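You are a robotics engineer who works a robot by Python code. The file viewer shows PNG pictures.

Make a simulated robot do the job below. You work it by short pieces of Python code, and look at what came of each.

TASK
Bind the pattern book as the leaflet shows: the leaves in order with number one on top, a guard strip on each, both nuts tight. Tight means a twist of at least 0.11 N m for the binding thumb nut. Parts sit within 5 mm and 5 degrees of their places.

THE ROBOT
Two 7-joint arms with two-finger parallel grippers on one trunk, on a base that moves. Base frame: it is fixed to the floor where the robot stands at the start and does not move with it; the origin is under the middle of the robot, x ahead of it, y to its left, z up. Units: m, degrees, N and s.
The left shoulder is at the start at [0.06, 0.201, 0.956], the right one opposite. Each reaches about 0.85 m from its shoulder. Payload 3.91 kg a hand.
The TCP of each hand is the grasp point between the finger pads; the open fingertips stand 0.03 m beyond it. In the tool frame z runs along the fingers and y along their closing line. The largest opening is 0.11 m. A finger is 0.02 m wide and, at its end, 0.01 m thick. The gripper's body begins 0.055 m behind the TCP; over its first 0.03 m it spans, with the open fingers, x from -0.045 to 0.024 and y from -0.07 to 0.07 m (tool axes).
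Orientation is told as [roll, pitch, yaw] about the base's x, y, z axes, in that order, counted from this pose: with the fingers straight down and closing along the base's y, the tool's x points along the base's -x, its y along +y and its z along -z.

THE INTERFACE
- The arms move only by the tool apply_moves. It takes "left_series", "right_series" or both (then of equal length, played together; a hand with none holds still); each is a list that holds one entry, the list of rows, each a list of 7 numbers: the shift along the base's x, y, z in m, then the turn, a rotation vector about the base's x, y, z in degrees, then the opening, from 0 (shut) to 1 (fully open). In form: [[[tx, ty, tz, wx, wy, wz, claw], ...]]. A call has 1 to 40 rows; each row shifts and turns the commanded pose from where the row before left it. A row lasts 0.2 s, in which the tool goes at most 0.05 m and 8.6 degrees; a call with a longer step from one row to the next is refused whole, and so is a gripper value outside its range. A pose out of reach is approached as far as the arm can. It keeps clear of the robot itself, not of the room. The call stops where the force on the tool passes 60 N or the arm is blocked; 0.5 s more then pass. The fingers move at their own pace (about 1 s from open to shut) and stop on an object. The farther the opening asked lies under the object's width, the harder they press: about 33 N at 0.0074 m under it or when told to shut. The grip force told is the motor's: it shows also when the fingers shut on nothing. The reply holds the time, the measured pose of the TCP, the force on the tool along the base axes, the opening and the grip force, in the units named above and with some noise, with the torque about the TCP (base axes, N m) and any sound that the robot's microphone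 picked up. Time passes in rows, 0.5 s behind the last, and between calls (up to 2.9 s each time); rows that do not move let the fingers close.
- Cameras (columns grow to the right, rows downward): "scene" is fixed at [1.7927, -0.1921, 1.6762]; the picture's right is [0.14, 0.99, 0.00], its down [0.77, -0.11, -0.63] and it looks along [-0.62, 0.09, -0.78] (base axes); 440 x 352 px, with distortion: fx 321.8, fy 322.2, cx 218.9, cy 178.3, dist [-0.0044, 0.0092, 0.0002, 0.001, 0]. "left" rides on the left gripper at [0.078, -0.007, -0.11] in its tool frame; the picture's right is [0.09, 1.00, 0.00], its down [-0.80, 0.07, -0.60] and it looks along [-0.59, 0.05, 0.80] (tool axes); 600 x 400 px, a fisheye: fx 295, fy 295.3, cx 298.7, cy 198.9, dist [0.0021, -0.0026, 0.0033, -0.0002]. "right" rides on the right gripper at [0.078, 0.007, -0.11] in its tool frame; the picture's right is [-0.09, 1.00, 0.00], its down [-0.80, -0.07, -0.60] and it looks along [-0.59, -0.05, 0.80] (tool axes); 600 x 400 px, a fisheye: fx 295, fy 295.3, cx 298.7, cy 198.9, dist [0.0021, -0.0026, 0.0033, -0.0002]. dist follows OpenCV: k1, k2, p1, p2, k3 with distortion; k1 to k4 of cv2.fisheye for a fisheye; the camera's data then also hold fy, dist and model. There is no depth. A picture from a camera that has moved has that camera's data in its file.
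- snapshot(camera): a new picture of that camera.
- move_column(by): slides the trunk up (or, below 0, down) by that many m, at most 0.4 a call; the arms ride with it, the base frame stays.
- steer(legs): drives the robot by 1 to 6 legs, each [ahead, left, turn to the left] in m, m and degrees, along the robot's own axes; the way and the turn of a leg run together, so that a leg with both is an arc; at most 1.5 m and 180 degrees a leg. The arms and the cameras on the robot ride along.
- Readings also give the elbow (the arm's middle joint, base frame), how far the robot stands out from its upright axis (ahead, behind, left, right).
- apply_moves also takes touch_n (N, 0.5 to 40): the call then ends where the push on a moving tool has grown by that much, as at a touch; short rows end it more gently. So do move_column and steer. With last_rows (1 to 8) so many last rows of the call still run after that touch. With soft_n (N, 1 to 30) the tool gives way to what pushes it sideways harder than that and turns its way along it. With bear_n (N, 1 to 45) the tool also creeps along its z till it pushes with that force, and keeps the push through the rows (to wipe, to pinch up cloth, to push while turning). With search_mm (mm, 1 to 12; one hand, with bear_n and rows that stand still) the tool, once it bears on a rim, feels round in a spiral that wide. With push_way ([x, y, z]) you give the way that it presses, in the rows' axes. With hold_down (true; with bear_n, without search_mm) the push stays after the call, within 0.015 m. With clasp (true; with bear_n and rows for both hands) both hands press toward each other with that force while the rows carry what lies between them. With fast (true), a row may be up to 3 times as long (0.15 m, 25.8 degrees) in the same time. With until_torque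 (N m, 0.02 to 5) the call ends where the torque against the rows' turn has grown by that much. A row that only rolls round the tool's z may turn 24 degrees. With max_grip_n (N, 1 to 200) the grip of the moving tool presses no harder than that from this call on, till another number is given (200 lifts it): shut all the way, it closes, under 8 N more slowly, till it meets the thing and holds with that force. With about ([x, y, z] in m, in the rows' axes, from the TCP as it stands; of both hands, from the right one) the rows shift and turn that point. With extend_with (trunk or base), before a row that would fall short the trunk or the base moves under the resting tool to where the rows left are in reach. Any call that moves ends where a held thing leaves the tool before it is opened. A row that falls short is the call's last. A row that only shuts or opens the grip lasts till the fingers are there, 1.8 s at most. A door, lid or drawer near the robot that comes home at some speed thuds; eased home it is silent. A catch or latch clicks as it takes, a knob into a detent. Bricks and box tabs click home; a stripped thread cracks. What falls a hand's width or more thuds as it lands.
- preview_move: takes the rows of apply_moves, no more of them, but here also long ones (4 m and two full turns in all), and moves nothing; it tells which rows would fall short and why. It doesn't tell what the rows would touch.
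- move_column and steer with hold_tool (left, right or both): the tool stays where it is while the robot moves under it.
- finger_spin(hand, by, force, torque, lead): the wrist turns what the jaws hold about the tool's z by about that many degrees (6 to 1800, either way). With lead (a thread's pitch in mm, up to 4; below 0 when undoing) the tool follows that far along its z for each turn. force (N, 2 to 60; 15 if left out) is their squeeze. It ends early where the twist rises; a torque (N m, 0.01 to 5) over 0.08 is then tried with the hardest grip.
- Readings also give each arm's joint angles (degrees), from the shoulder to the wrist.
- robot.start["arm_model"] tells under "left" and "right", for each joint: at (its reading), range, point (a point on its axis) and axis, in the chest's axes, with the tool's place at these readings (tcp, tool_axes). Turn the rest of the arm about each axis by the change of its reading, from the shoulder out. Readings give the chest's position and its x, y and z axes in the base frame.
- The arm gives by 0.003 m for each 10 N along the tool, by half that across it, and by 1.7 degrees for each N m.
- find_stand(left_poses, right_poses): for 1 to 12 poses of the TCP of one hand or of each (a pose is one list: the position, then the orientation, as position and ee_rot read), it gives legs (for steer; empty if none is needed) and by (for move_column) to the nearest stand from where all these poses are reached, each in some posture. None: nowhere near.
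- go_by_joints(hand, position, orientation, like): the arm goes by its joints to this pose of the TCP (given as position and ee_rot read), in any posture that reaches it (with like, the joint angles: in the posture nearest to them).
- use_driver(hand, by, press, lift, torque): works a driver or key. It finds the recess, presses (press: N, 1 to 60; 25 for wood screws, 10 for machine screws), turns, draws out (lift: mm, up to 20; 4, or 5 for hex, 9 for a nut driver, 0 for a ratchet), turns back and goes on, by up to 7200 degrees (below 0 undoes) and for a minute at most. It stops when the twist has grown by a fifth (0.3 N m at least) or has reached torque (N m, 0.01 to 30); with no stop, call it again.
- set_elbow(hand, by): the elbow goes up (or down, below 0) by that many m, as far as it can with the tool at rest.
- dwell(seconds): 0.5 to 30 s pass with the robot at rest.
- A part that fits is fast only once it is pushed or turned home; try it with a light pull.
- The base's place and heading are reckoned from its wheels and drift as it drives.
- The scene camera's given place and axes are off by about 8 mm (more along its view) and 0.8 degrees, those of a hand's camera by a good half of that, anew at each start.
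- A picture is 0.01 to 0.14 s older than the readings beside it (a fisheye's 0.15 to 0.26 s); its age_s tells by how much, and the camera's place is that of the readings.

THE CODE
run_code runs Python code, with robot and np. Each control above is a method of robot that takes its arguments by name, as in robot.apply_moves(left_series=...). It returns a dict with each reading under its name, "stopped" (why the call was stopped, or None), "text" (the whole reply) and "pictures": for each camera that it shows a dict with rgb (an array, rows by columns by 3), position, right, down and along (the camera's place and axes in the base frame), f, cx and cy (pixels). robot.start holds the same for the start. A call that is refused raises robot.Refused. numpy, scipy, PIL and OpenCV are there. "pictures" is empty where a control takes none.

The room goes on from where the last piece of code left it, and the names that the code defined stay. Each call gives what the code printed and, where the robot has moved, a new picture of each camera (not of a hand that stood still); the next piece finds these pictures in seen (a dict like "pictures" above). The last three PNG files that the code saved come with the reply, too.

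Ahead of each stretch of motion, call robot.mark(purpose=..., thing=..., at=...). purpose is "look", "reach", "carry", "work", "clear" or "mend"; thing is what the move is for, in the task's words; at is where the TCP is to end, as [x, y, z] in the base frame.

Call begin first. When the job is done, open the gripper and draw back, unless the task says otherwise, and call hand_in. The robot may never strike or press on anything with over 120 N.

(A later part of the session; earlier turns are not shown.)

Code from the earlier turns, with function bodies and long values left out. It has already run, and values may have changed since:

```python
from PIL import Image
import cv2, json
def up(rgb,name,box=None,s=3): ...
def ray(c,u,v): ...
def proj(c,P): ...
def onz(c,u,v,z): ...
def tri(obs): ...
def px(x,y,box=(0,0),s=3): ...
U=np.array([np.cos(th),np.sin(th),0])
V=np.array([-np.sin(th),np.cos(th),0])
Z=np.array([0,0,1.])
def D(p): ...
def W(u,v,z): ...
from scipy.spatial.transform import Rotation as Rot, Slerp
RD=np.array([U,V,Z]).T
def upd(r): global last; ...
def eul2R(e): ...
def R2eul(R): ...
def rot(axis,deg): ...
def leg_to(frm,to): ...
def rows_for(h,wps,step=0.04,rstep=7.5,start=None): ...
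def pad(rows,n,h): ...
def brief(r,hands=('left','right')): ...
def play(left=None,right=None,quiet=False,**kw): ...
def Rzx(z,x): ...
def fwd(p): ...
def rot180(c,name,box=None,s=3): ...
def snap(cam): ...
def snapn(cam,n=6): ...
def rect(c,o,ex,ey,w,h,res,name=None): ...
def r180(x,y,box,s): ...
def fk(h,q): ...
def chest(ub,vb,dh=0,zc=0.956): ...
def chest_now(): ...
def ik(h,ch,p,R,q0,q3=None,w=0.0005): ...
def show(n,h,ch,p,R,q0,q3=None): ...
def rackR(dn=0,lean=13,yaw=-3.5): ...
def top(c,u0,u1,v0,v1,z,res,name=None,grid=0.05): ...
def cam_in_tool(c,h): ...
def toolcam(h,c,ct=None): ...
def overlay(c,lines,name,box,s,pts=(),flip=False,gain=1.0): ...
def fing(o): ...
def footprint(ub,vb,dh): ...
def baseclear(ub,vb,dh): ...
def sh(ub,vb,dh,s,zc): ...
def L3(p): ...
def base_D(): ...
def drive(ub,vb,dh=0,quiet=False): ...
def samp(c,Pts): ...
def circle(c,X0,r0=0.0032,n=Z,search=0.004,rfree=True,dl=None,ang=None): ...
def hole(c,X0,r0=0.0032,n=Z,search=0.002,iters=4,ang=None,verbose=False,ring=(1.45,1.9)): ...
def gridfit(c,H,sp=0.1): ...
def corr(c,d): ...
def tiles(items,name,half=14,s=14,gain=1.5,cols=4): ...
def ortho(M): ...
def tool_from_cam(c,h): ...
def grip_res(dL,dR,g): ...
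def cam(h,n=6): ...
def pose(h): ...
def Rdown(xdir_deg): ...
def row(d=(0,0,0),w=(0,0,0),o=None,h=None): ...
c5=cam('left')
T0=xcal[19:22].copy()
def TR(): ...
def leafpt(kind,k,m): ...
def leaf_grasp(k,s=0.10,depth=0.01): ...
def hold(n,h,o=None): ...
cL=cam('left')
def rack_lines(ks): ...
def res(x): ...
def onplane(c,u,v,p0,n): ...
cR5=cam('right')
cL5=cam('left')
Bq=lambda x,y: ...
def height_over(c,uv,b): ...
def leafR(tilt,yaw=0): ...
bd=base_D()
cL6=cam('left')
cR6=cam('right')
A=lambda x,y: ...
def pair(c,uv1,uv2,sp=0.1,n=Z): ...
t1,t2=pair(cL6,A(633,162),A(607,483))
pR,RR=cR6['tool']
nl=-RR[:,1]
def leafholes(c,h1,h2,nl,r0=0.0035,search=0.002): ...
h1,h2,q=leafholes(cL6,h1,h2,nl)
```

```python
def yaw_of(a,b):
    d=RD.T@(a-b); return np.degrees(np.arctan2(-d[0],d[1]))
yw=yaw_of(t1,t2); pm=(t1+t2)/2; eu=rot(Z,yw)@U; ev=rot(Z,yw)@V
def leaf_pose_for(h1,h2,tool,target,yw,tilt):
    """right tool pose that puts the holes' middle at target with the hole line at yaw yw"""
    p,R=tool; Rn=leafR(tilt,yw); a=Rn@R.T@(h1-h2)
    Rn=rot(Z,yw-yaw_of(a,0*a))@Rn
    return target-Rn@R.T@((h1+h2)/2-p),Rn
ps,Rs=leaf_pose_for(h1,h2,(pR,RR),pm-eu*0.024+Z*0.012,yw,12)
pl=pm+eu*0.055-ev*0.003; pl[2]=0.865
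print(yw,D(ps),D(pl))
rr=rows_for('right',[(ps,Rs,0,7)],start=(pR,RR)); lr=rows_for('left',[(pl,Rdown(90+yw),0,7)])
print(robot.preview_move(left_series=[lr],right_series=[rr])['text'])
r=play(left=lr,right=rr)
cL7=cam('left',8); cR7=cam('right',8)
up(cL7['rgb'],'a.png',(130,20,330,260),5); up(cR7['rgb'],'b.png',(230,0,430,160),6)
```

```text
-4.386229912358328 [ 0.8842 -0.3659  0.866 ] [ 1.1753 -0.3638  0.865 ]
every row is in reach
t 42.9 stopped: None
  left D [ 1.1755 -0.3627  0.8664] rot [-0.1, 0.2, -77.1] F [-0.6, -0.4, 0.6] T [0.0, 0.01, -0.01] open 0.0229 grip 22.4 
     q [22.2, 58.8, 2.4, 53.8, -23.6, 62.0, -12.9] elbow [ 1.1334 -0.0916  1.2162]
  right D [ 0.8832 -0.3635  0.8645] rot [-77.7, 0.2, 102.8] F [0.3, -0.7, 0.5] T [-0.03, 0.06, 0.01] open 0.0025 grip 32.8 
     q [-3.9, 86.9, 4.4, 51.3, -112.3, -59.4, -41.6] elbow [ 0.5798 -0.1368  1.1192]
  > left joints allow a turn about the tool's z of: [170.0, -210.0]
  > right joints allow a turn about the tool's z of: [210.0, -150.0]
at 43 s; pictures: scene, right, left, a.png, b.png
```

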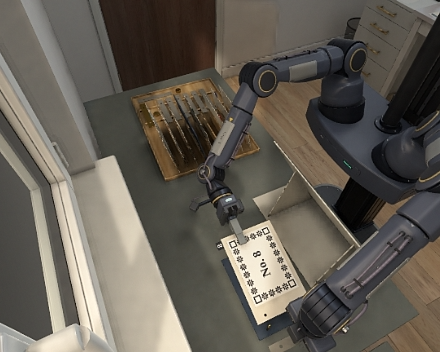

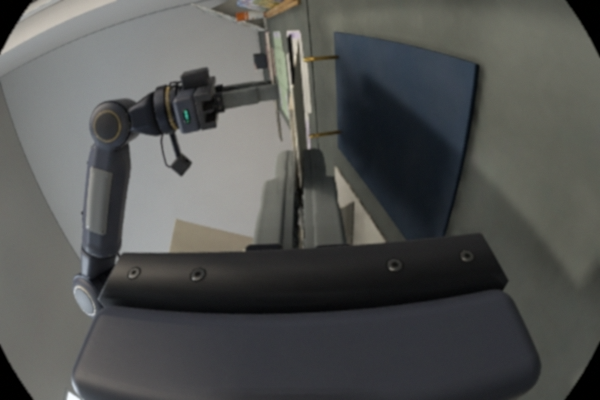

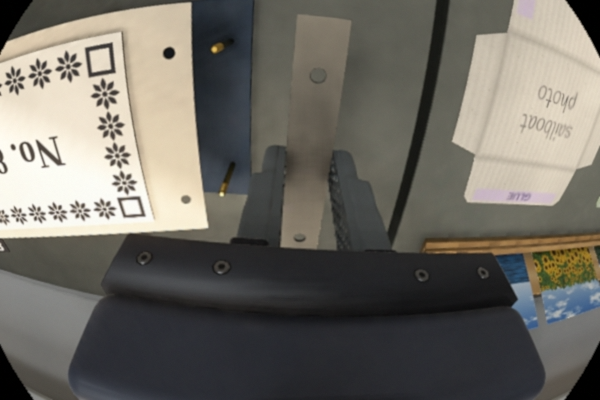

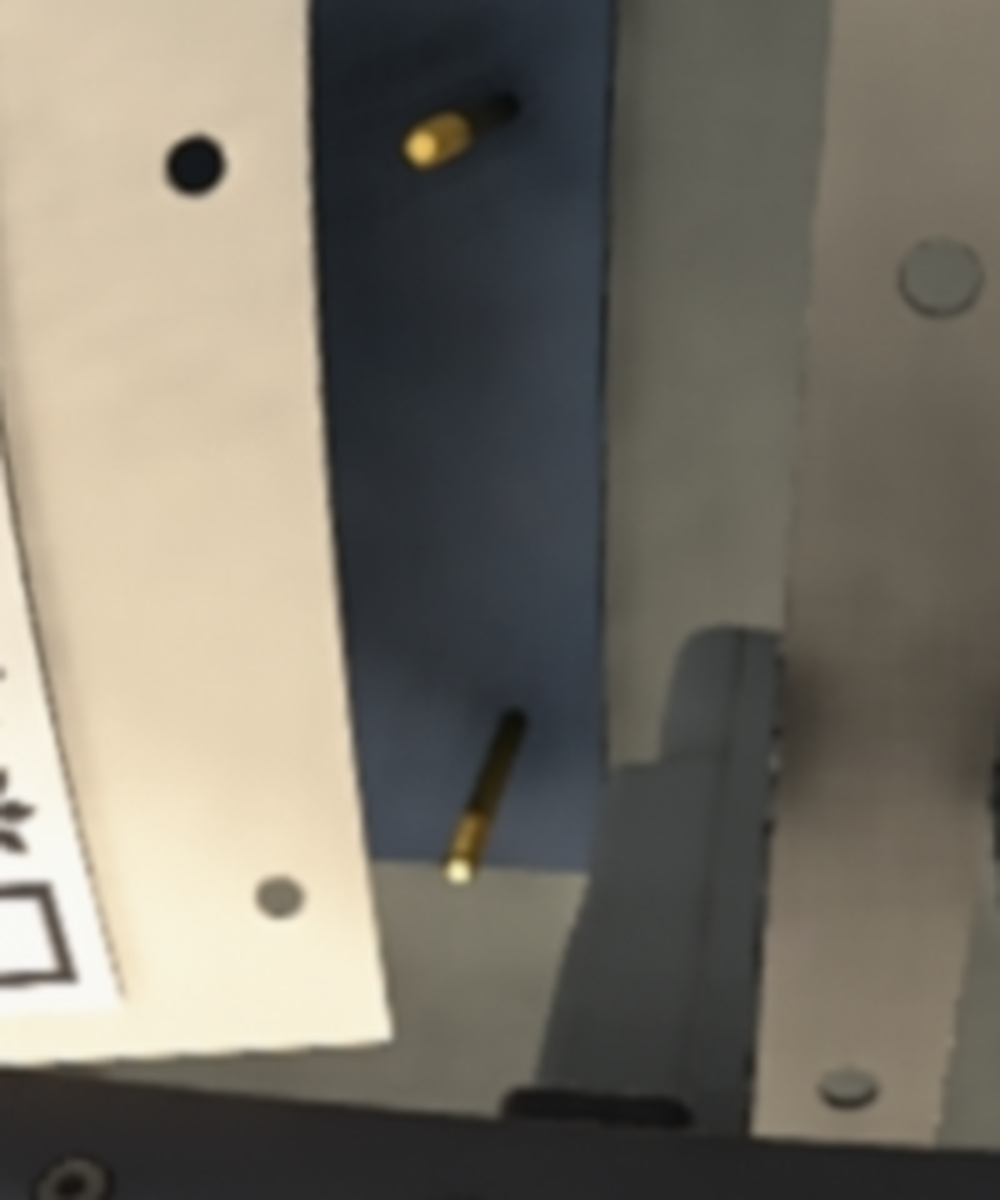

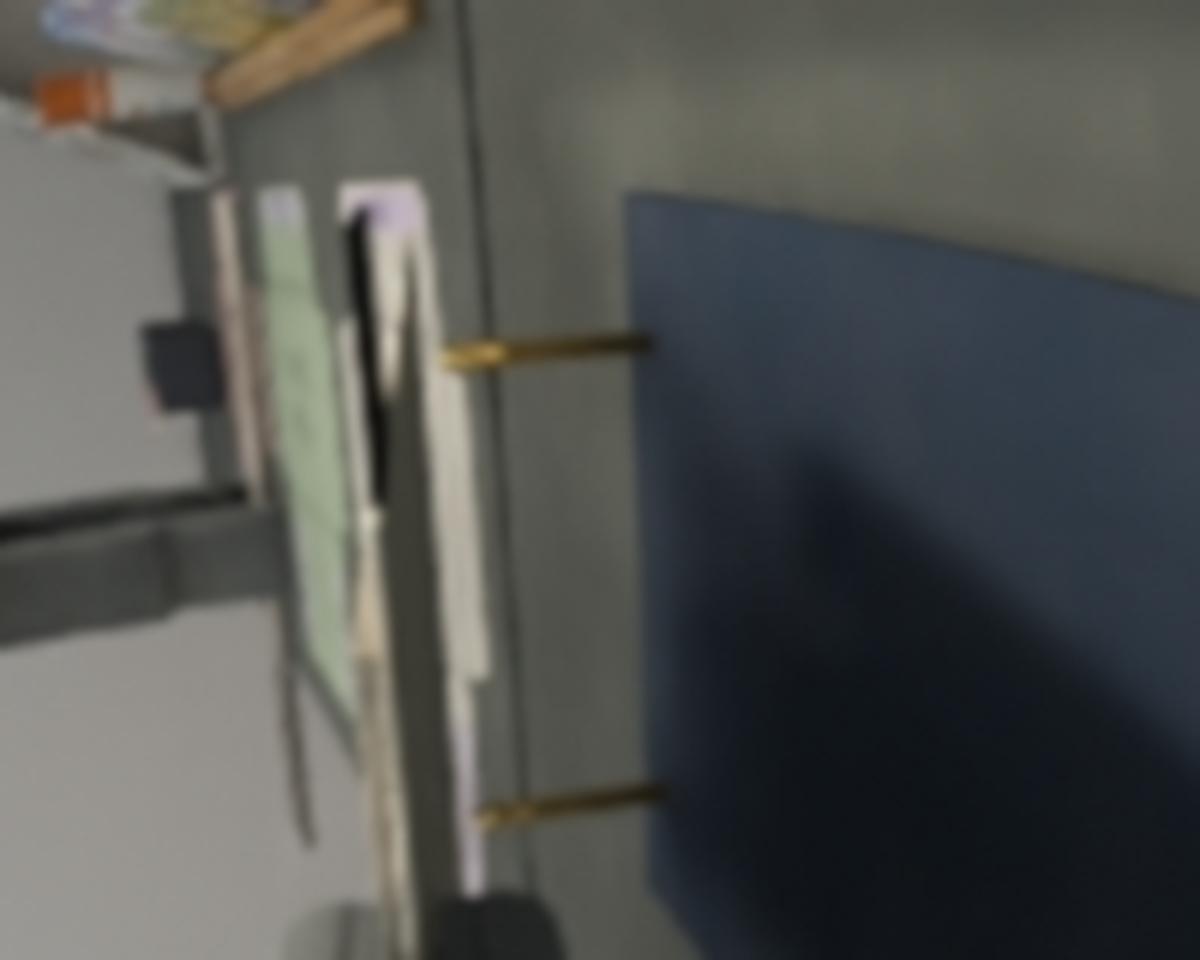

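```python
tiles([(cL7,218,47),(cL7,223,189),(cL7,168,53),(cL7,185,199)],'a.png',half=13,s=22,cols=2)
```

```text
at 43 s; pictures: a.png
```

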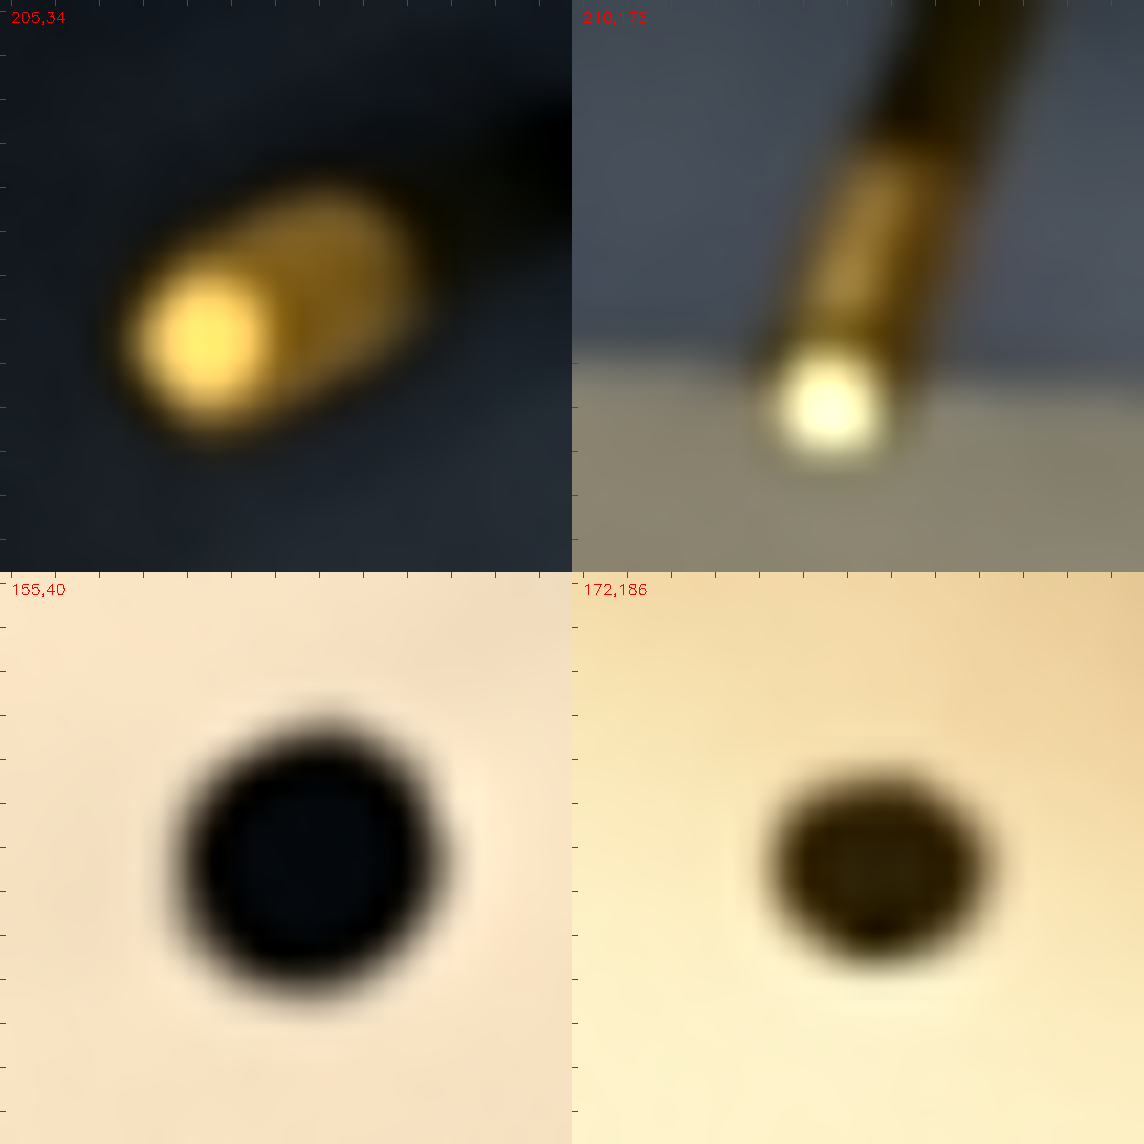

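```python
def tip(c,X0,search=0.003,r=0.0016):
    """centre of the bright top face of a post, on the level plane through X0"""
    a=np.linspace(0,2*np.pi,16,endpoint=False); dirs=np.cos(a)[:,None]*U+np.sin(a)[:,None]*V
    def sc(C):
        lum=lambda I:I[...,0]*0.5+I[...,1]*0.5
        i=samp(c,C[:,None]+0.55*r*dirs); o=samp(c,C[:,None]+1.45*r*dirs)
        d=lum(i)-lum(o); return np.sign(d).__mul__(np.abs(d)**0.6).mean(1)
    g=np.arange(-search,search+1e-9,0.0003); C=X0+np.array([x*U+y*V for x in g for y in g]); X=C[np.argmax(sc(C))]
    g=np.arange(-0.0004,0.00041,0.00005); C=X+np.array([x*U+y*V for x in g for y in g]); s=sc(C); return C[np.argmax(s)],s.max()
def tips(c,a,b,search=0.003):
    a,sa=tip(c,a,search); b,sb=tip(c,b,search); ua,ub=proj(c,a)[0],proj(c,b)[0]
    a,b=pair(c,ua,ub); return a,b,(ua,ub,round(sa,1),round(sb,1))
def ring(X,r,n=Z):
    e1=np.cross(n,[0.3,0.9,0.1]); e1/=np.linalg.norm(e1); e2=np.cross(n,e1); a=np.linspace(0,2*np.pi,17)
    return X+r*(np.cos(a)[:,None]*e1+np.sin(a)[:,None]*e2)
def check(c,items,name,half=13,s=11):
    ims=[]
    for X,r,n in items:
        u,v=np.round(proj(c,X)[0]).astype(int)
        ims.append(overlay(c,[ring(X,r,n)],None,(u-half,v-half,u+half,v+half),s,gain=1.15))
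    Image.fromarray(np.hstack(ims)).save(name)
t1,t2,q=tips(cL7,t1,t2); print('tips',D(t1),D(t2),q,yaw_of(t1,t2))
pR,RR=cR7['tool']; nl=-RR[:,1]
h1,h2=pair(cL7,(168.6,52.8),(185.5,199.0)); h1,h2,q=leafholes(cL7,h1,h2,nl); print('holes',D(h1),D(h2),q,yaw_of(h1,h2),'in right tool',RR.T@(h1-pR),RR.T@(h2-pR))
check(cL7,[(t1,0.0016,Z),(t2,0.0016,Z),(h1,0.0035,nl),(h2,0.0035,nl)],'a.png')
A=lambda x,y:px(x,y,(130,20),5)
b1,b2=pair(cL7,A(508,106),A(516,720)); print('bases',D(b1),D(b2))
print('roll of leaf',np.degrees(np.arcsin(RR[2,0])))
```

```text
tips [ 1.123  -0.3062  0.8088] [ 1.116  -0.4059  0.8088] (array([213.7615,  49.1082]), array([221.2145, 193.7953]), np.float64(17.7), np.float64(16.1)) -3.994751544765263
holes [ 1.0993 -0.3041  0.8182] [ 1.0919 -0.4038  0.8182] (np.float64(3.37), np.float64(3.51), 0.03, 0.06) -4.2718159043528905 in right tool [-0.0761 -0.0001  0.2155] [0.0239 0.0001 0.2154]
bases [ 1.1236 -0.3064  0.7655] [ 1.1162 -0.4061  0.7655]
roll of leaf 0.09621116898072286
at 43 s; pictures: a.png
```

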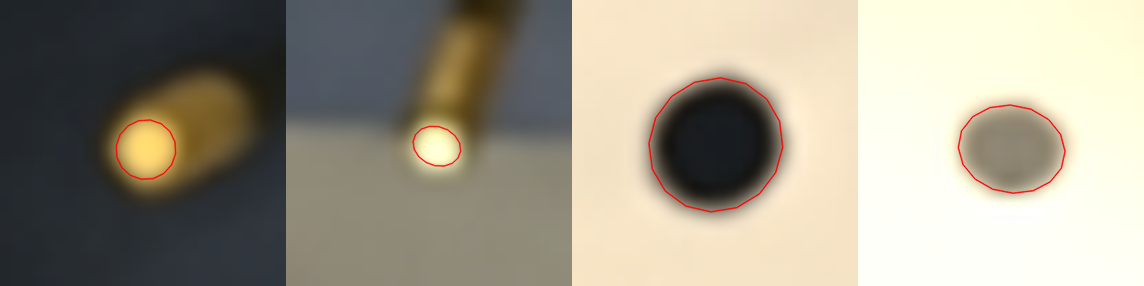

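```python
def align_rows(h,tool,h1,h2,t1,t2,dz,o=0,frac=((0.6,0.0),(1,0.4),(1,1))):
    p,R=tool; dy=yaw_of(t1,t2)-yaw_of(h1,h2); hm=(h1+h2)/2; tm=(t1+t2)/2+Z*dz; Rz=rot(Z,dy)
    pn=tm+Rz@(p-hm); d=pn-p; print('shift',RD.T@d*1e3,'turn',round(dy,2))
    return rows_for(h,[(p+np.array([d[0]*a,d[1]*a,d[2]*b]),rot(Z,dy*a)@R,o,1) for a,b in frac],start=tool)
robot.mark(purpose='carry',thing='leaf 8 onto the posts',at=L3(pR+(t1+t2-h1-h2)/2-Z*0.018))
r=play(right=align_rows('right',(pR,RR),h1,h2,t1,t2,0.003))
cL8=cam('left',8); cR8=cam('right',4); 
def samepose(c,ref):
    o=dict(c); o.pop('_sp',None)
    for k in('position','right','down','along'): o[k]=ref[k]
    return o
print('left cam pose change',(cL8['position']-cL7['position'])*1e3)
cL8=samepose(cL8,cL7)
g1,g2,q=leafholes(cL8,t1+Z*0.003,t2+Z*0.003,nl); print(q,RD.T@(g1-t1)*1e3,RD.T@(g2-t2)*1e3)
check(cL8,[(g1,0.0035,nl),(g2,0.0035,nl),(t1,0.0016,Z),(t2,0.0016,Z)],'a.png')
up(cR8['rgb'],'b.png',(260,20,360,160),7)
# has the left camera itself moved? compare a patch of the far desk
def shift(a,b,box):
    x0,y0,x1,y1=box; g=lambda c:np.asarray(c['rgb'],np.float32)[y0:y1,x0:x1].mean(2).astype(np.float64)
    w=cv2.createHanningWindow((x1-x0,y1-y0),cv2.CV_64F); return np.round(cv2.phaseCorrelate(g(a),g(b),w)[0],2)
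print(shift(cL7,cL8,(400,20,560,230)))
```

```text
shift [23.9175 -3.0794 -6.4412] turn 0.28
t 44.8 stopped: None
  right D [ 0.9074 -0.3679  0.8589] rot [-78.0, 0.3, 103.3] F [0.2, -0.6, -0.4] T [-0.04, 0.01, 0.02] open 0.0025 grip 33.1 
     q [-6.1, 90.3, 4.4, 46.4, -112.1, -59.3, -39.6] elbow [ 0.6006 -0.1376  1.105 ]
  > right joints allow a turn about the tool's z of: [210.0, -140.0]
left cam pose change [-0.0002 -0.2001  0.1013]
(np.float64(3.5), np.float64(3.51), 0.06, 0.05) [0.56   0.292  5.0561] [1.0293 0.2603 5.0561]
[ 0.22 -0.35]
at 45 s; pictures: scene, right, a.png, b.png
```

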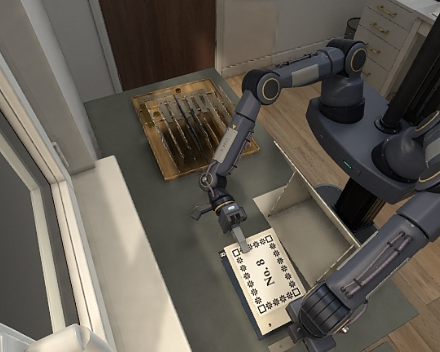

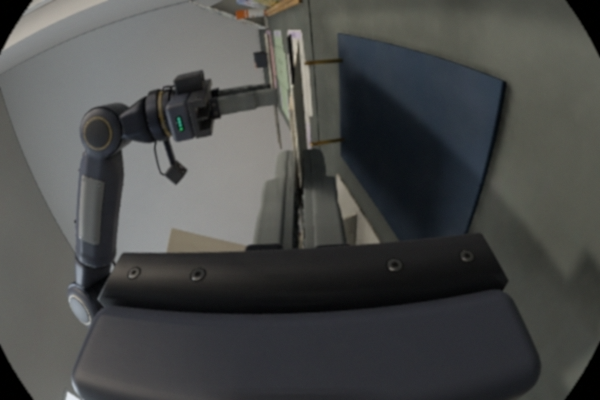

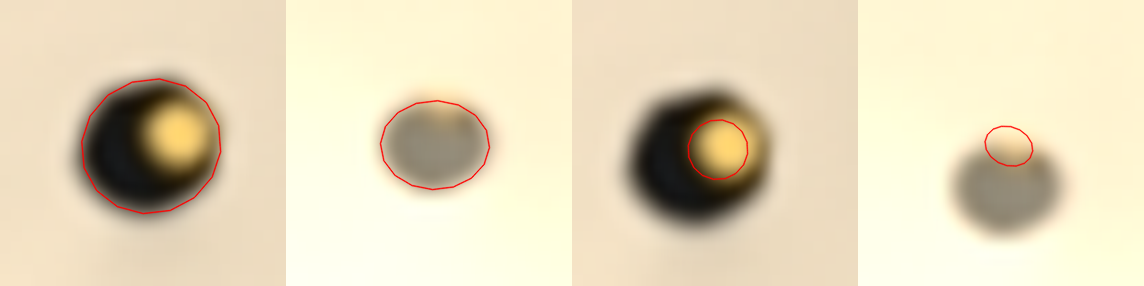

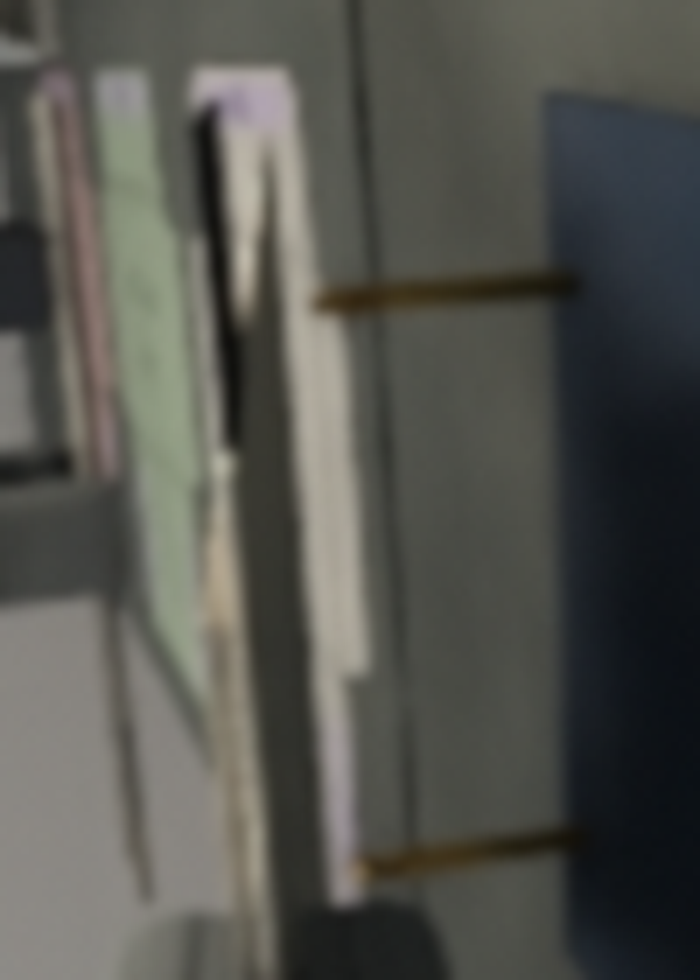

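```python
cL8=cam('left',8)
g1,g2,q=leafholes(cL8,t1+Z*0.005,t2+Z*0.005,nl); print(q,RD.T@(g1-t1)*1e3,RD.T@(g2-t2)*1e3)
tool=pose('right')
r=play(right=align_rows('right',tool,g1,g2,t1,t2,-0.016,frac=((1,0.1),(1,0.4),(1,0.7),(1,1))),touch_n=3)
cL9=cam('left',8)
up(cL9['rgb'],'a.png',(150,20,300,240),5)
```

```text
(np.float64(3.5), np.float64(3.52), 0.07, 0.05) [0.4483 0.1334 5.1426] [0.9243 0.1013 5.1426]
shift [ -0.7445   0.8941 -21.1426] turn -0.27
t 46.1 stopped: None
  right D [ 0.9069 -0.3672  0.8386] rot [-78.0, -0.3, 102.9] F [-0.2, 0.0, -1.0] T [-0.04, 0.02, 0.02] open 0.0025 grip 33.3 
     q [-5.0, 93.1, 5.7, 44.1, -113.3, -59.0, -39.7] elbow [ 0.6009 -0.1353  1.0817]
  > right joints allow a turn about the tool's z of: [210.0, -140.0]
at 46 s; pictures: scene, right, a.png
```

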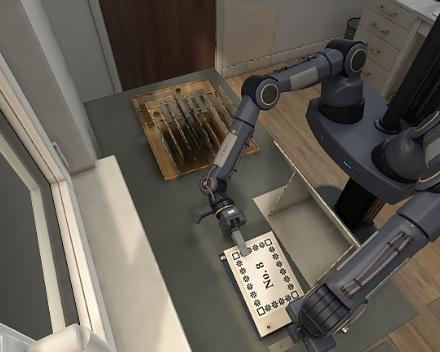

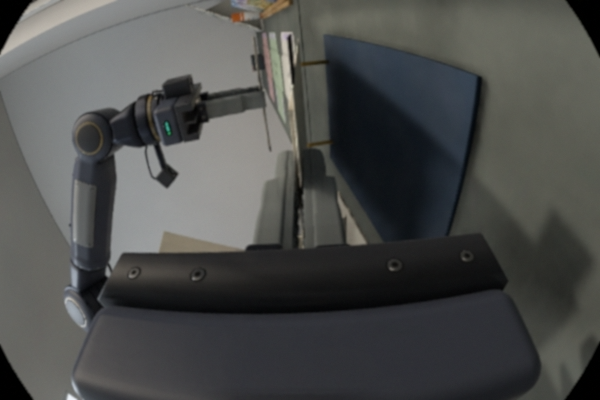

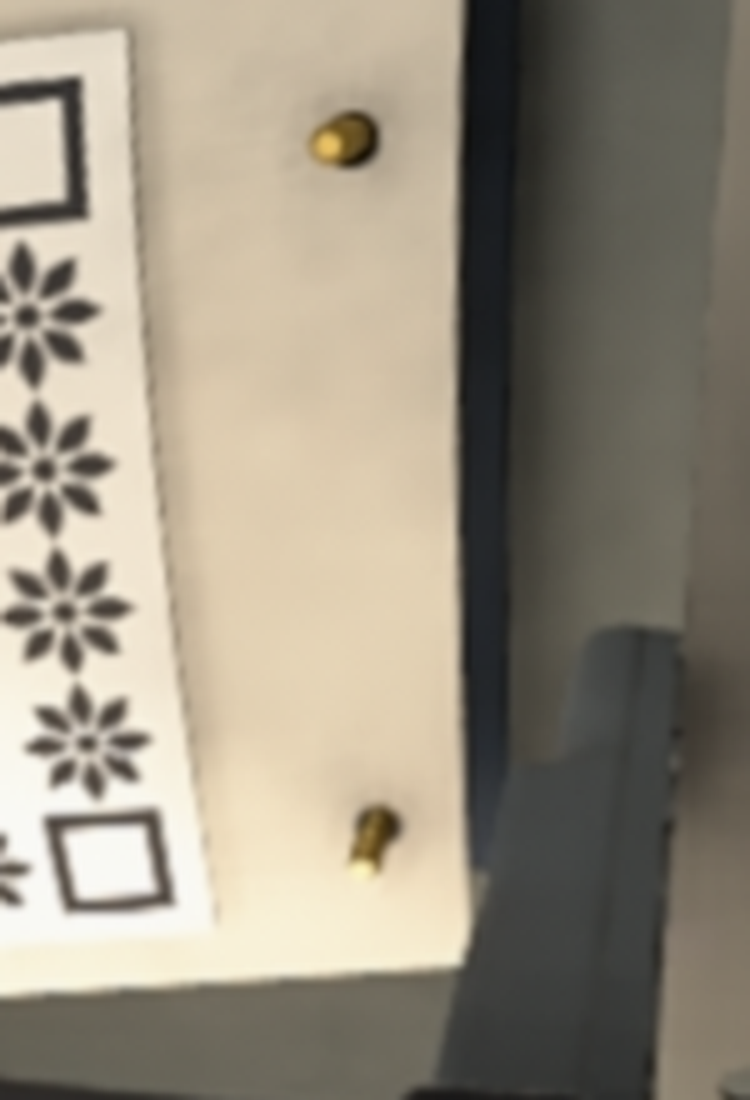

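```python
tool=pose('right'); p,R=tool; eu=rot(Z,yaw_of(t1,t2))@U
robot.mark(purpose='clear',thing='leaf 8',at=L3(p-eu*0.055+Z*0.17))
rr=[row(o=0.25),row(o=0.5),row(o=0.8)]+hold(2,'right',0.8)
r=play(right=rr)
cA=cam('left',4); cB=cam('right',4)
rr=rows_for('right',[(p-eu*0.055,R,0.8,3)],start=tool)
r=play(right=rr)
cL10=cam('left',8); cR10=cam('right',4)
Image.fromarray(np.vstack([np.hstack([cA['rgb'],cB['rgb']]),np.hstack([cL10['rgb'],cR10['rgb']])]).astype(np.uint8)).save('a.png')
```

```text
t 48.1 stopped: None
  right D [ 0.9069 -0.3672  0.8386] rot [-77.7, 0.2, 102.9] F [-0.5, 0.9, -0.5] T [0.01, 0.03, -0.02] open 0.0878 grip 0.1 
     q [-5.1, 92.9, 5.5, 44.4, -113.4, -58.7, -39.9] elbow [ 0.598  -0.1367  1.0853]
  > right joints allow a turn about the tool's z of: [210.0, -140.0]
t 49.2 stopped: None
  right D [ 0.8518 -0.3626  0.8404] rot [-77.7, 0.1, 102.8] F [-0.5, -0.3, -0.9] T [-0.01, -0.02, 0.02] open 0.0878 grip 0.1 
     q [-0.2, 88.4, 3.7, 50.5, -113.9, -62.1, -43.3] elbow [ 0.5648 -0.1362  1.0998]
  > right joints allow a turn about the tool's z of: [210.0, -140.0]
at 49 s; pictures: scene, right, a.png
```

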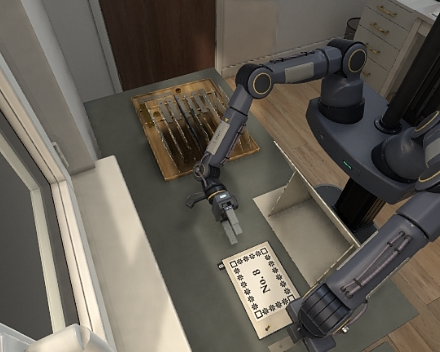

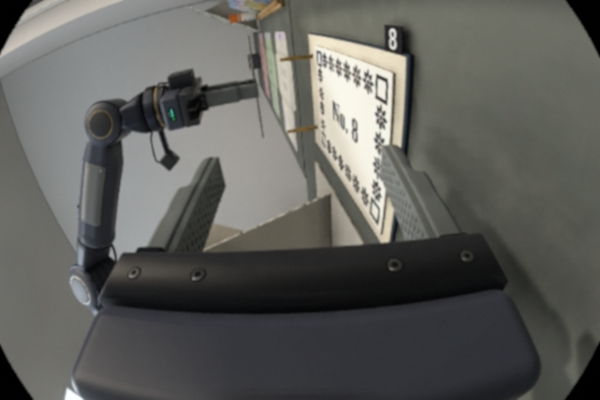

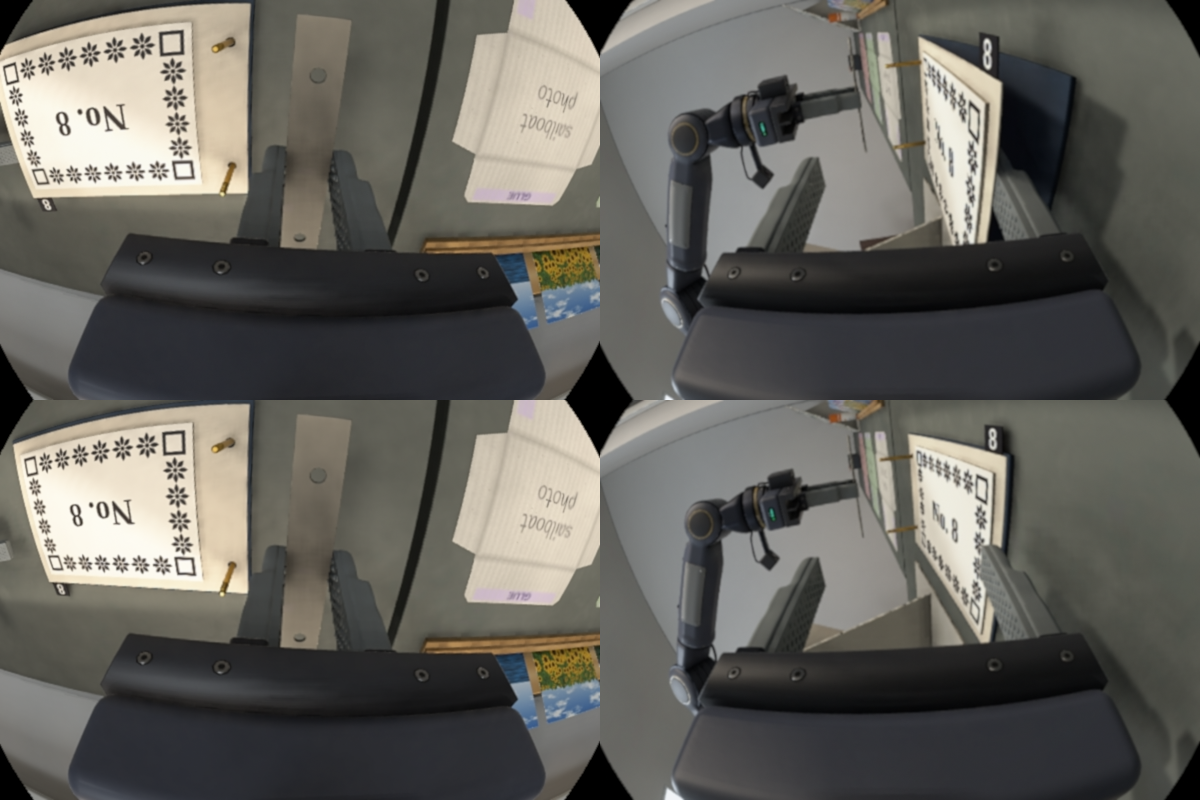

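```python
def stripholes(c,g=None,search=0.002):
    p,R=c['tool']; g=g or [(0.05,0,0.024),(-0.05,0,0.024)]
    a,b=[p+R@np.array(x) for x in g]; n=-R[:,2]
    a,ra,sa=hole(c,a,0.0035,n,search); b,rb,sb=hole(c,b,0.0033,n,search)
    a,b=pair(c,proj(c,a)[0],proj(c,b)[0],n=n)
    a,ra,sa=hole(c,a,0.0035,n,0); b,rb,sb=hole(c,b,0.0033,n,0)
    a,b=pair(c,proj(c,a)[0],proj(c,b)[0],n=n)
    return R.T@(a-p),R.T@(b-p),(round(ra*1e3,2),round(rb*1e3,2),round(sa,2),round(sb,2))
for c in(c5,cL,cL6,cL7,cL10): print(*stripholes(c))
t1n,t2n,q=tips(cL10,t1,t2,0.002); print(RD.T@(t1n-t1)*1e3,RD.T@(t2n-t2)*1e3,q)
s1,s2,q=stripholes(cL10); p,R=cL10['tool']; S1,S2=p+R@s1,p+R@s2
check(cL10,[(t1n,0.0016,Z),(t2n,0.0016,Z),(S1,0.0035,Z),(S2,0.0035,Z)],'a.png')
```

```text
[ 0.0491 -0.0001  0.0246] [-0.0509 -0.0001  0.0246] (np.float64(3.8), np.float64(3.39), 0.08, 0.05)
[0.0494 0.0001 0.0242] [-0.0506 -0.0002  0.0242] (np.float64(3.86), np.float64(3.83), 0.06, 0.06)
[ 0.0495 -0.0002  0.024 ] [-0.0505 -0.0003  0.024 ] (np.float64(4.02), np.float64(3.62), 0.03, 0.04)
[ 0.0494 -0.0001  0.0242] [-0.0506 -0.0002  0.0242] (np.float64(3.96), np.float64(3.83), 0.03, 0.05)
[ 0.0494 -0.0001  0.0242] [-0.0506 -0.0002  0.0242] (np.float64(3.96), np.float64(3.84), 0.04, 0.05)
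[ 0.5588 -0.0248  0.2077] [ 0.2179 -0.0004  0.2077] (array([214.9773,  48.6751]), array([221.6714, 193.6387]), np.float64(11.8), np.float64(15.2))
at 49 s; pictures: a.png
```

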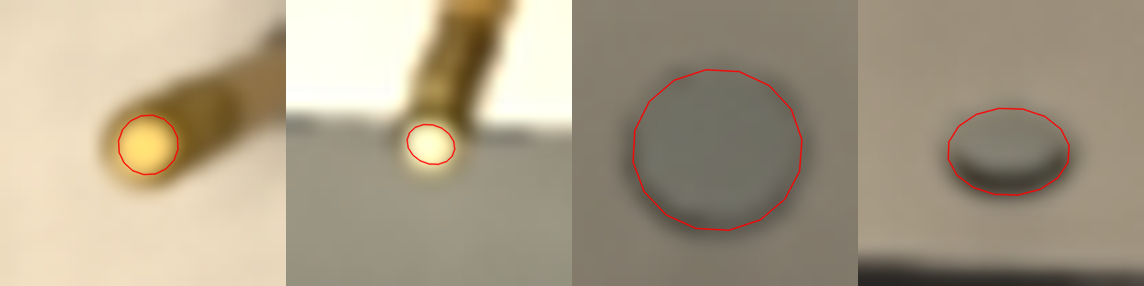

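```python
def slerp(Ra,Rb,t): return Rot.from_rotvec(t*Rot.from_matrix(Rb@Ra.T).as_rotvec()).as_matrix()@Ra
def relW(du,dv,z):
    b=base_D(); return W(b[0],b[1],z)+rot(Z,b[2])@(du*U+dv*V)
def right_back_rows(dv=-0.56,dh_next=0):
    p,R=pose('right'); b=base_D()
    Rw=rot(Z,b[2]-dh_next)@rackR(0,14.2,-4); pw=relW(-0.15,dv,1.04)
    p1=p+0.12*(pw-p); p1[2]=0.99
    return rows_for('right',[(p1,slerp(R,Rw,0.35),0.146,4),(pw,Rw,0.146,7)],start=(p,R))
t1,t2=t1n,t2n
robot.mark(purpose='carry',thing='guard strip onto the posts',at=L3((t1+t2)/2-Z*0.008))
lr=align_rows('left',cL10['tool'],S1,S2,t1,t2,0.006,frac=((0.35,0.2),(0.7,0.45),(0.95,0.75),(1,1)))
r=play(left=lr,right=right_back_rows())
cL11=cam('left',8); p,R=cL11['tool']; S1,S2=p+R@s1,p+R@s2
print(RD.T@(S1-t1)*1e3,RD.T@(S2-t2)*1e3)
check(cL11,[(t1,0.0016,Z),(t2,0.0016,Z),(S1,0.0035,Z),(S2,0.0035,Z)],'a.png')
```

```text
shift [-55.3848   9.6837 -26.9282] turn 0.09
t 52.6 stopped: None
  left D [ 1.1192 -0.3537  0.8388] rot [0.0, 0.2, -77.1] F [-1.6, -0.7, 0.1] T [0.01, -0.02, 0.0] open 0.0229 grip 22.8 
     q [17.8, 59.0, 1.0, 62.3, -24.5, 54.9, -5.8] elbow [ 1.114  -0.0968  1.2253]
  right D [ 0.6084 -0.2992  1.0393] rot [-88.6, 75.7, 102.2] F [0.1, -0.6, 0.2] T [0.0, -0.04, 0.0] open 0.0166 grip 0.1 
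     q [26.9, 53.4, 13.8, 77.1, -123.5, -81.5, -115.6] elbow [ 0.3864 -0.0326  1.2386]
  > left joints allow a turn about the tool's z of: [180.0, -210.0]
  > right joints allow a turn about the tool's z of: [290.0, -60.0]
[ 1.1241 -0.2959  5.8313] [ 0.9863 -0.2856  5.7151]
at 53 s; pictures: scene, right, left, a.png
```

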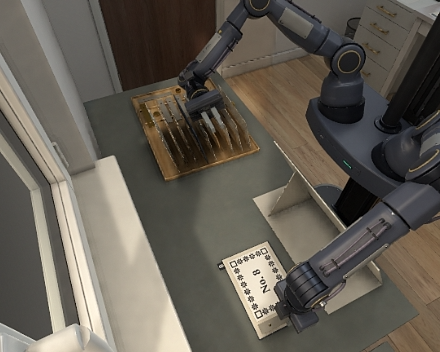

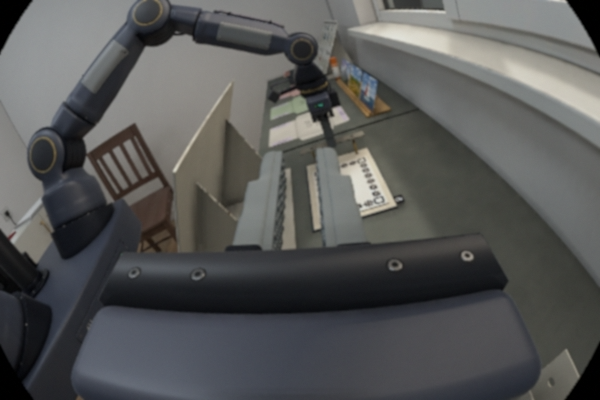

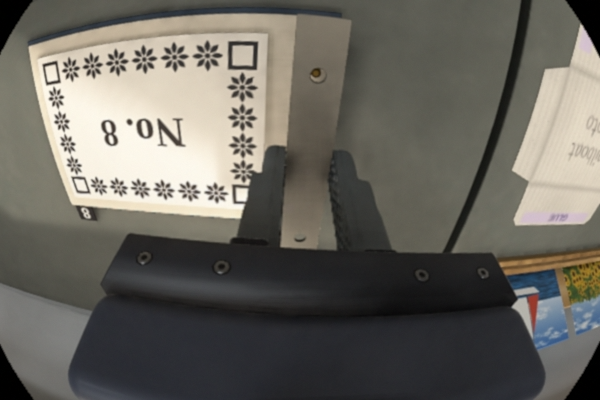

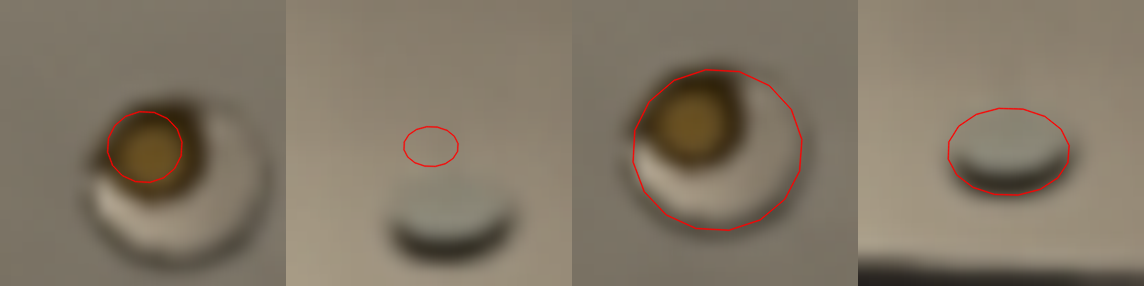

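```python
ta,sa=tip(cL11,t1,0.0012); dd=ta-t1; print(RD.T@dd*1e3,sa)
r=play(left=align_rows('left',cL11['tool'],S1,S2,t1+dd,t2+dd,-0.032,frac=((1,0.05),(1,0.2),(1,0.45),(1,0.75),(1,1))),touch_n=4)
cL12=cam('left',6); up(cL12['rgb'],'a.png',(200,0,400,260),4)
```

```text
[ 0.25 -0.15  0.  ] -1.0790972695324543
shift [ -0.806    0.1411 -37.7732] turn 0.08
t 54.2 stopped: stopped in row 4 (left hand): the force on the tool changed by as much as was asked; the commanded pose now lies on the row's line, as far along as the tool got
  left D [ 1.1203 -0.3528  0.8227] rot [0.0, 0.2, -77.1] F [0.3, 0.1, 0.5] T [-0.02, -0.02, 0.03] open 0.0229 grip 22.5 
     q [18.3, 60.5, 0.6, 62.4, -24.7, 53.3, -5.7] elbow [ 1.1128 -0.098   1.2172]
  > left joints allow a turn about the tool's z of: [180.0, -210.0]
  > stopped in row 4 (left hand): the force on the tool changed by as much as was asked; the commanded pose now lies on the row's line, as far along as the tool got
at 54 s; pictures: scene, left, a.png
```

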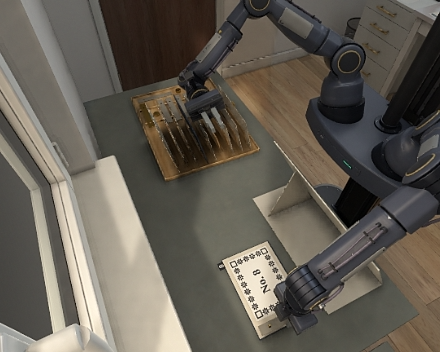

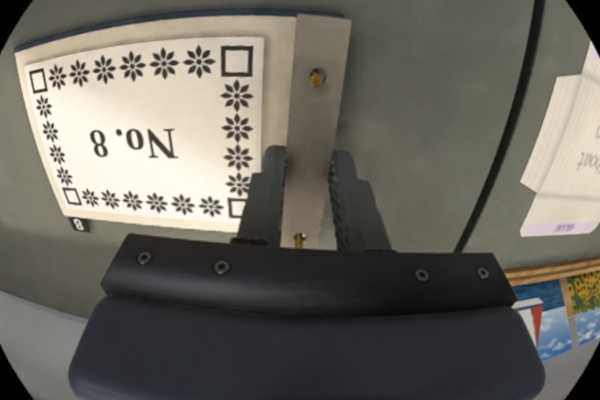

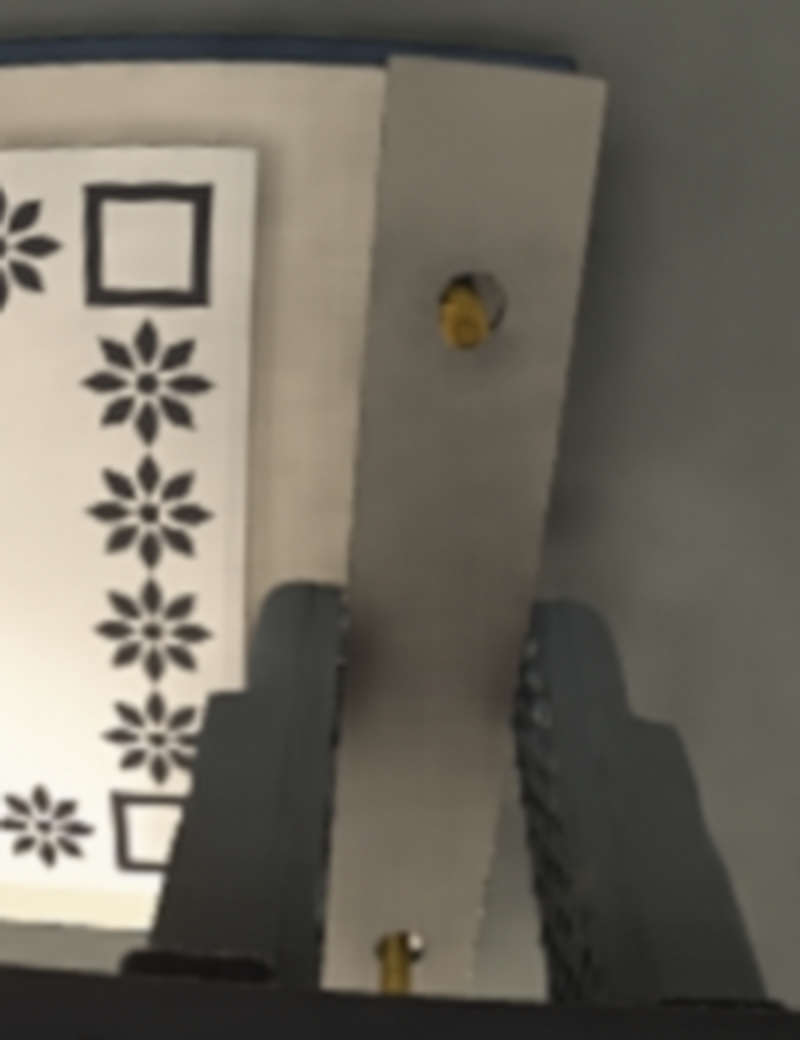

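```python
p,R=cL12['tool']; S1,S2=p+R@s1,p+R@s2; print(RD.T@(S1-t1)*1e3,RD.T@(S2-t2)*1e3)
dz=(t1[2]-0.032)-S1[2]
r=play(left=[row((-0.0013,0,dz*0.2),o=0),row((0,0,dz*0.4),o=0),row((0,0,dz*0.4),o=0)],touch_n=6)
cL13=cam('left',6); up(cL13['rgb'],'a.png',(200,0,400,260),4)
p,R=cL13['tool']; S1,S2=p+R@s1,p+R@s2; print(RD.T@(S1-t1)*1e3,RD.T@(S2-t2)*1e3)
```

```text
[  0.6656   2.8102 -10.1511] [  0.4587   2.8256 -10.2157]
t 55.6 stopped: None
  left D [ 1.1186 -0.3529  0.8005] rot [0.0, 0.2, -77.2] F [-0.5, 0.6, 0.6] T [0.0, 0.0, 0.01] open 0.0229 grip 23.3 
     q [18.6, 63.3, 0.3, 61.2, -24.8, 51.6, -5.6] elbow [ 1.1107 -0.1055  1.2032]
  > left joints allow a turn about the tool's z of: [180.0, -210.0]
[ -0.7558   1.332  -31.8062] [ -1.0934   1.3576 -32.0386]
at 56 s; pictures: scene, left, a.png
```

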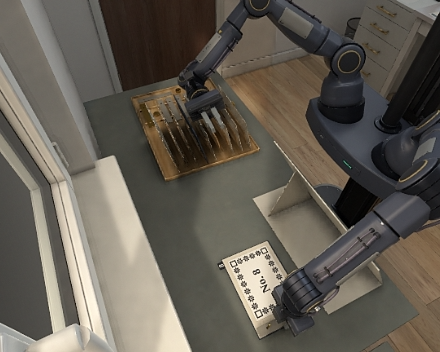

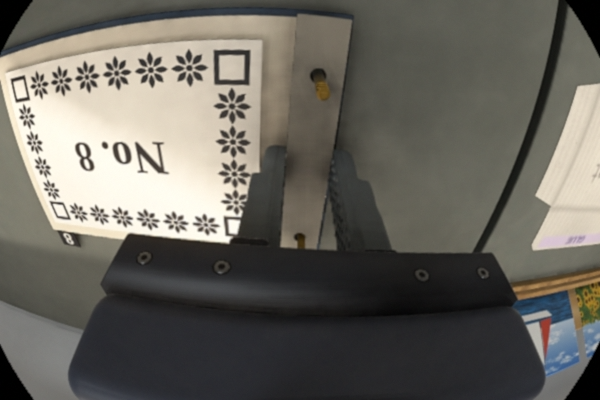

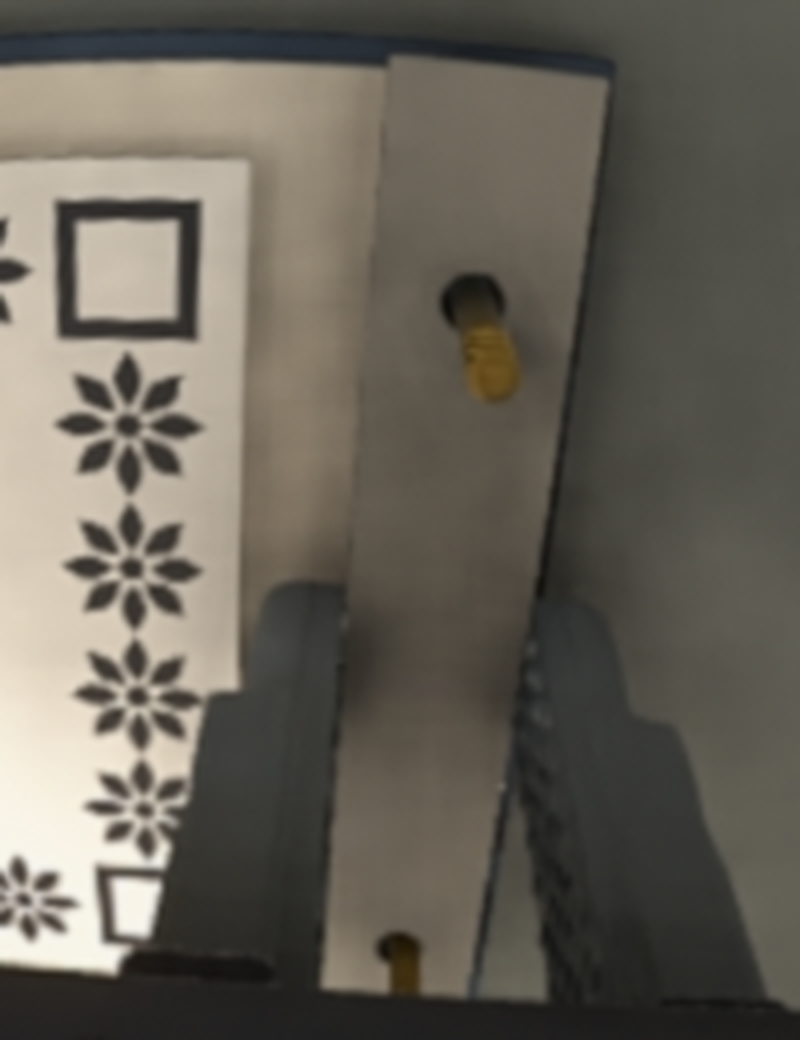

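```python
def strip_at(i): return T0+TR()@np.array([0,-i*0.0387,0])
def left_back(target_rel,yaw,o=0.242,z=1.11,dh_next=0):
    p,R=pose('left'); b=base_D()
    robot.mark(purpose='clear',thing='guard strip',at=L3(p+Z*0.06))
    play(left=[row(o=0.29)],quiet=True)
    play(left=rows_for('left',[(p+Z*0.012,R,0.29,1),(p+Z*0.05,R,0.29,1),(p+Z*0.1+rot(Z,b[2])@U*0.0,R,0.29,2)],start=(p,R)),quiet=True)
p,R=pose('left'); b=base_D()
robot.mark(purpose='clear',thing='guard strip',at=L3(relW(0.025,-0.41,1.11)))
r=play(left=[row(o=0.29)])
cA=cam('left',4)
Rw=Rdown(180-3.9+b[2]); pw=relW(0.025,-0.41,1.11)
p2=p+0.12*(pw-p); p2[2]=1.03
p3=p+0.4*(pw-p); p3[2]=1.11
lr=rows_for('left',[(p+Z*0.012,R,0.29,1),(p+Z*0.05,R,0.29,1),(p2,slerp(R,Rw,0.2),0.242,4),(p3,slerp(R,Rw,0.48),0.242,3),(pw,Rw,0.242,6)],start=(p,R))
print(robot.preview_move(left_series=[lr])['text'])
r=play(left=lr)
cS=snapn('scene',4); cB=cam('right',4)
up(cA['rgb'],'a.png',(200,0,400,260),3); up(cS['rgb'],'b.png',(200,220,340,352),6)
```

```text
t 56.4 stopped: None
  left D [ 1.1182 -0.3525  0.8006] rot [0.0, 0.3, -77.2] F [0.2, 0.1, -0.7] T [-0.03, 0.0, 0.0] open 0.032 grip 0.0 
     q [18.6, 63.2, 0.3, 61.3, -24.8, 51.6, -5.6] elbow [ 1.1114 -0.1064  1.2029]
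  > left joints allow a turn about the tool's z of: [180.0, -210.0]
every row is in reach
t 60.3 stopped: None
  left D [ 0.7889 -0.1597  1.1096] rot [0.2, -0.5, 10.6] F [-0.6, -0.9, 0.0] T [-0.02, -0.02, -0.01] open 0.027 grip 0.1 
     q [-39.9, 27.5, -6.7, 91.8, -14.4, 73.2, 125.3] elbow [0.9855 0.0658 1.4082]
  > left joints allow a turn about the tool's z of: [340.0, -110.0]
at 60 s; pictures: scene, left, a.png, b.png
```

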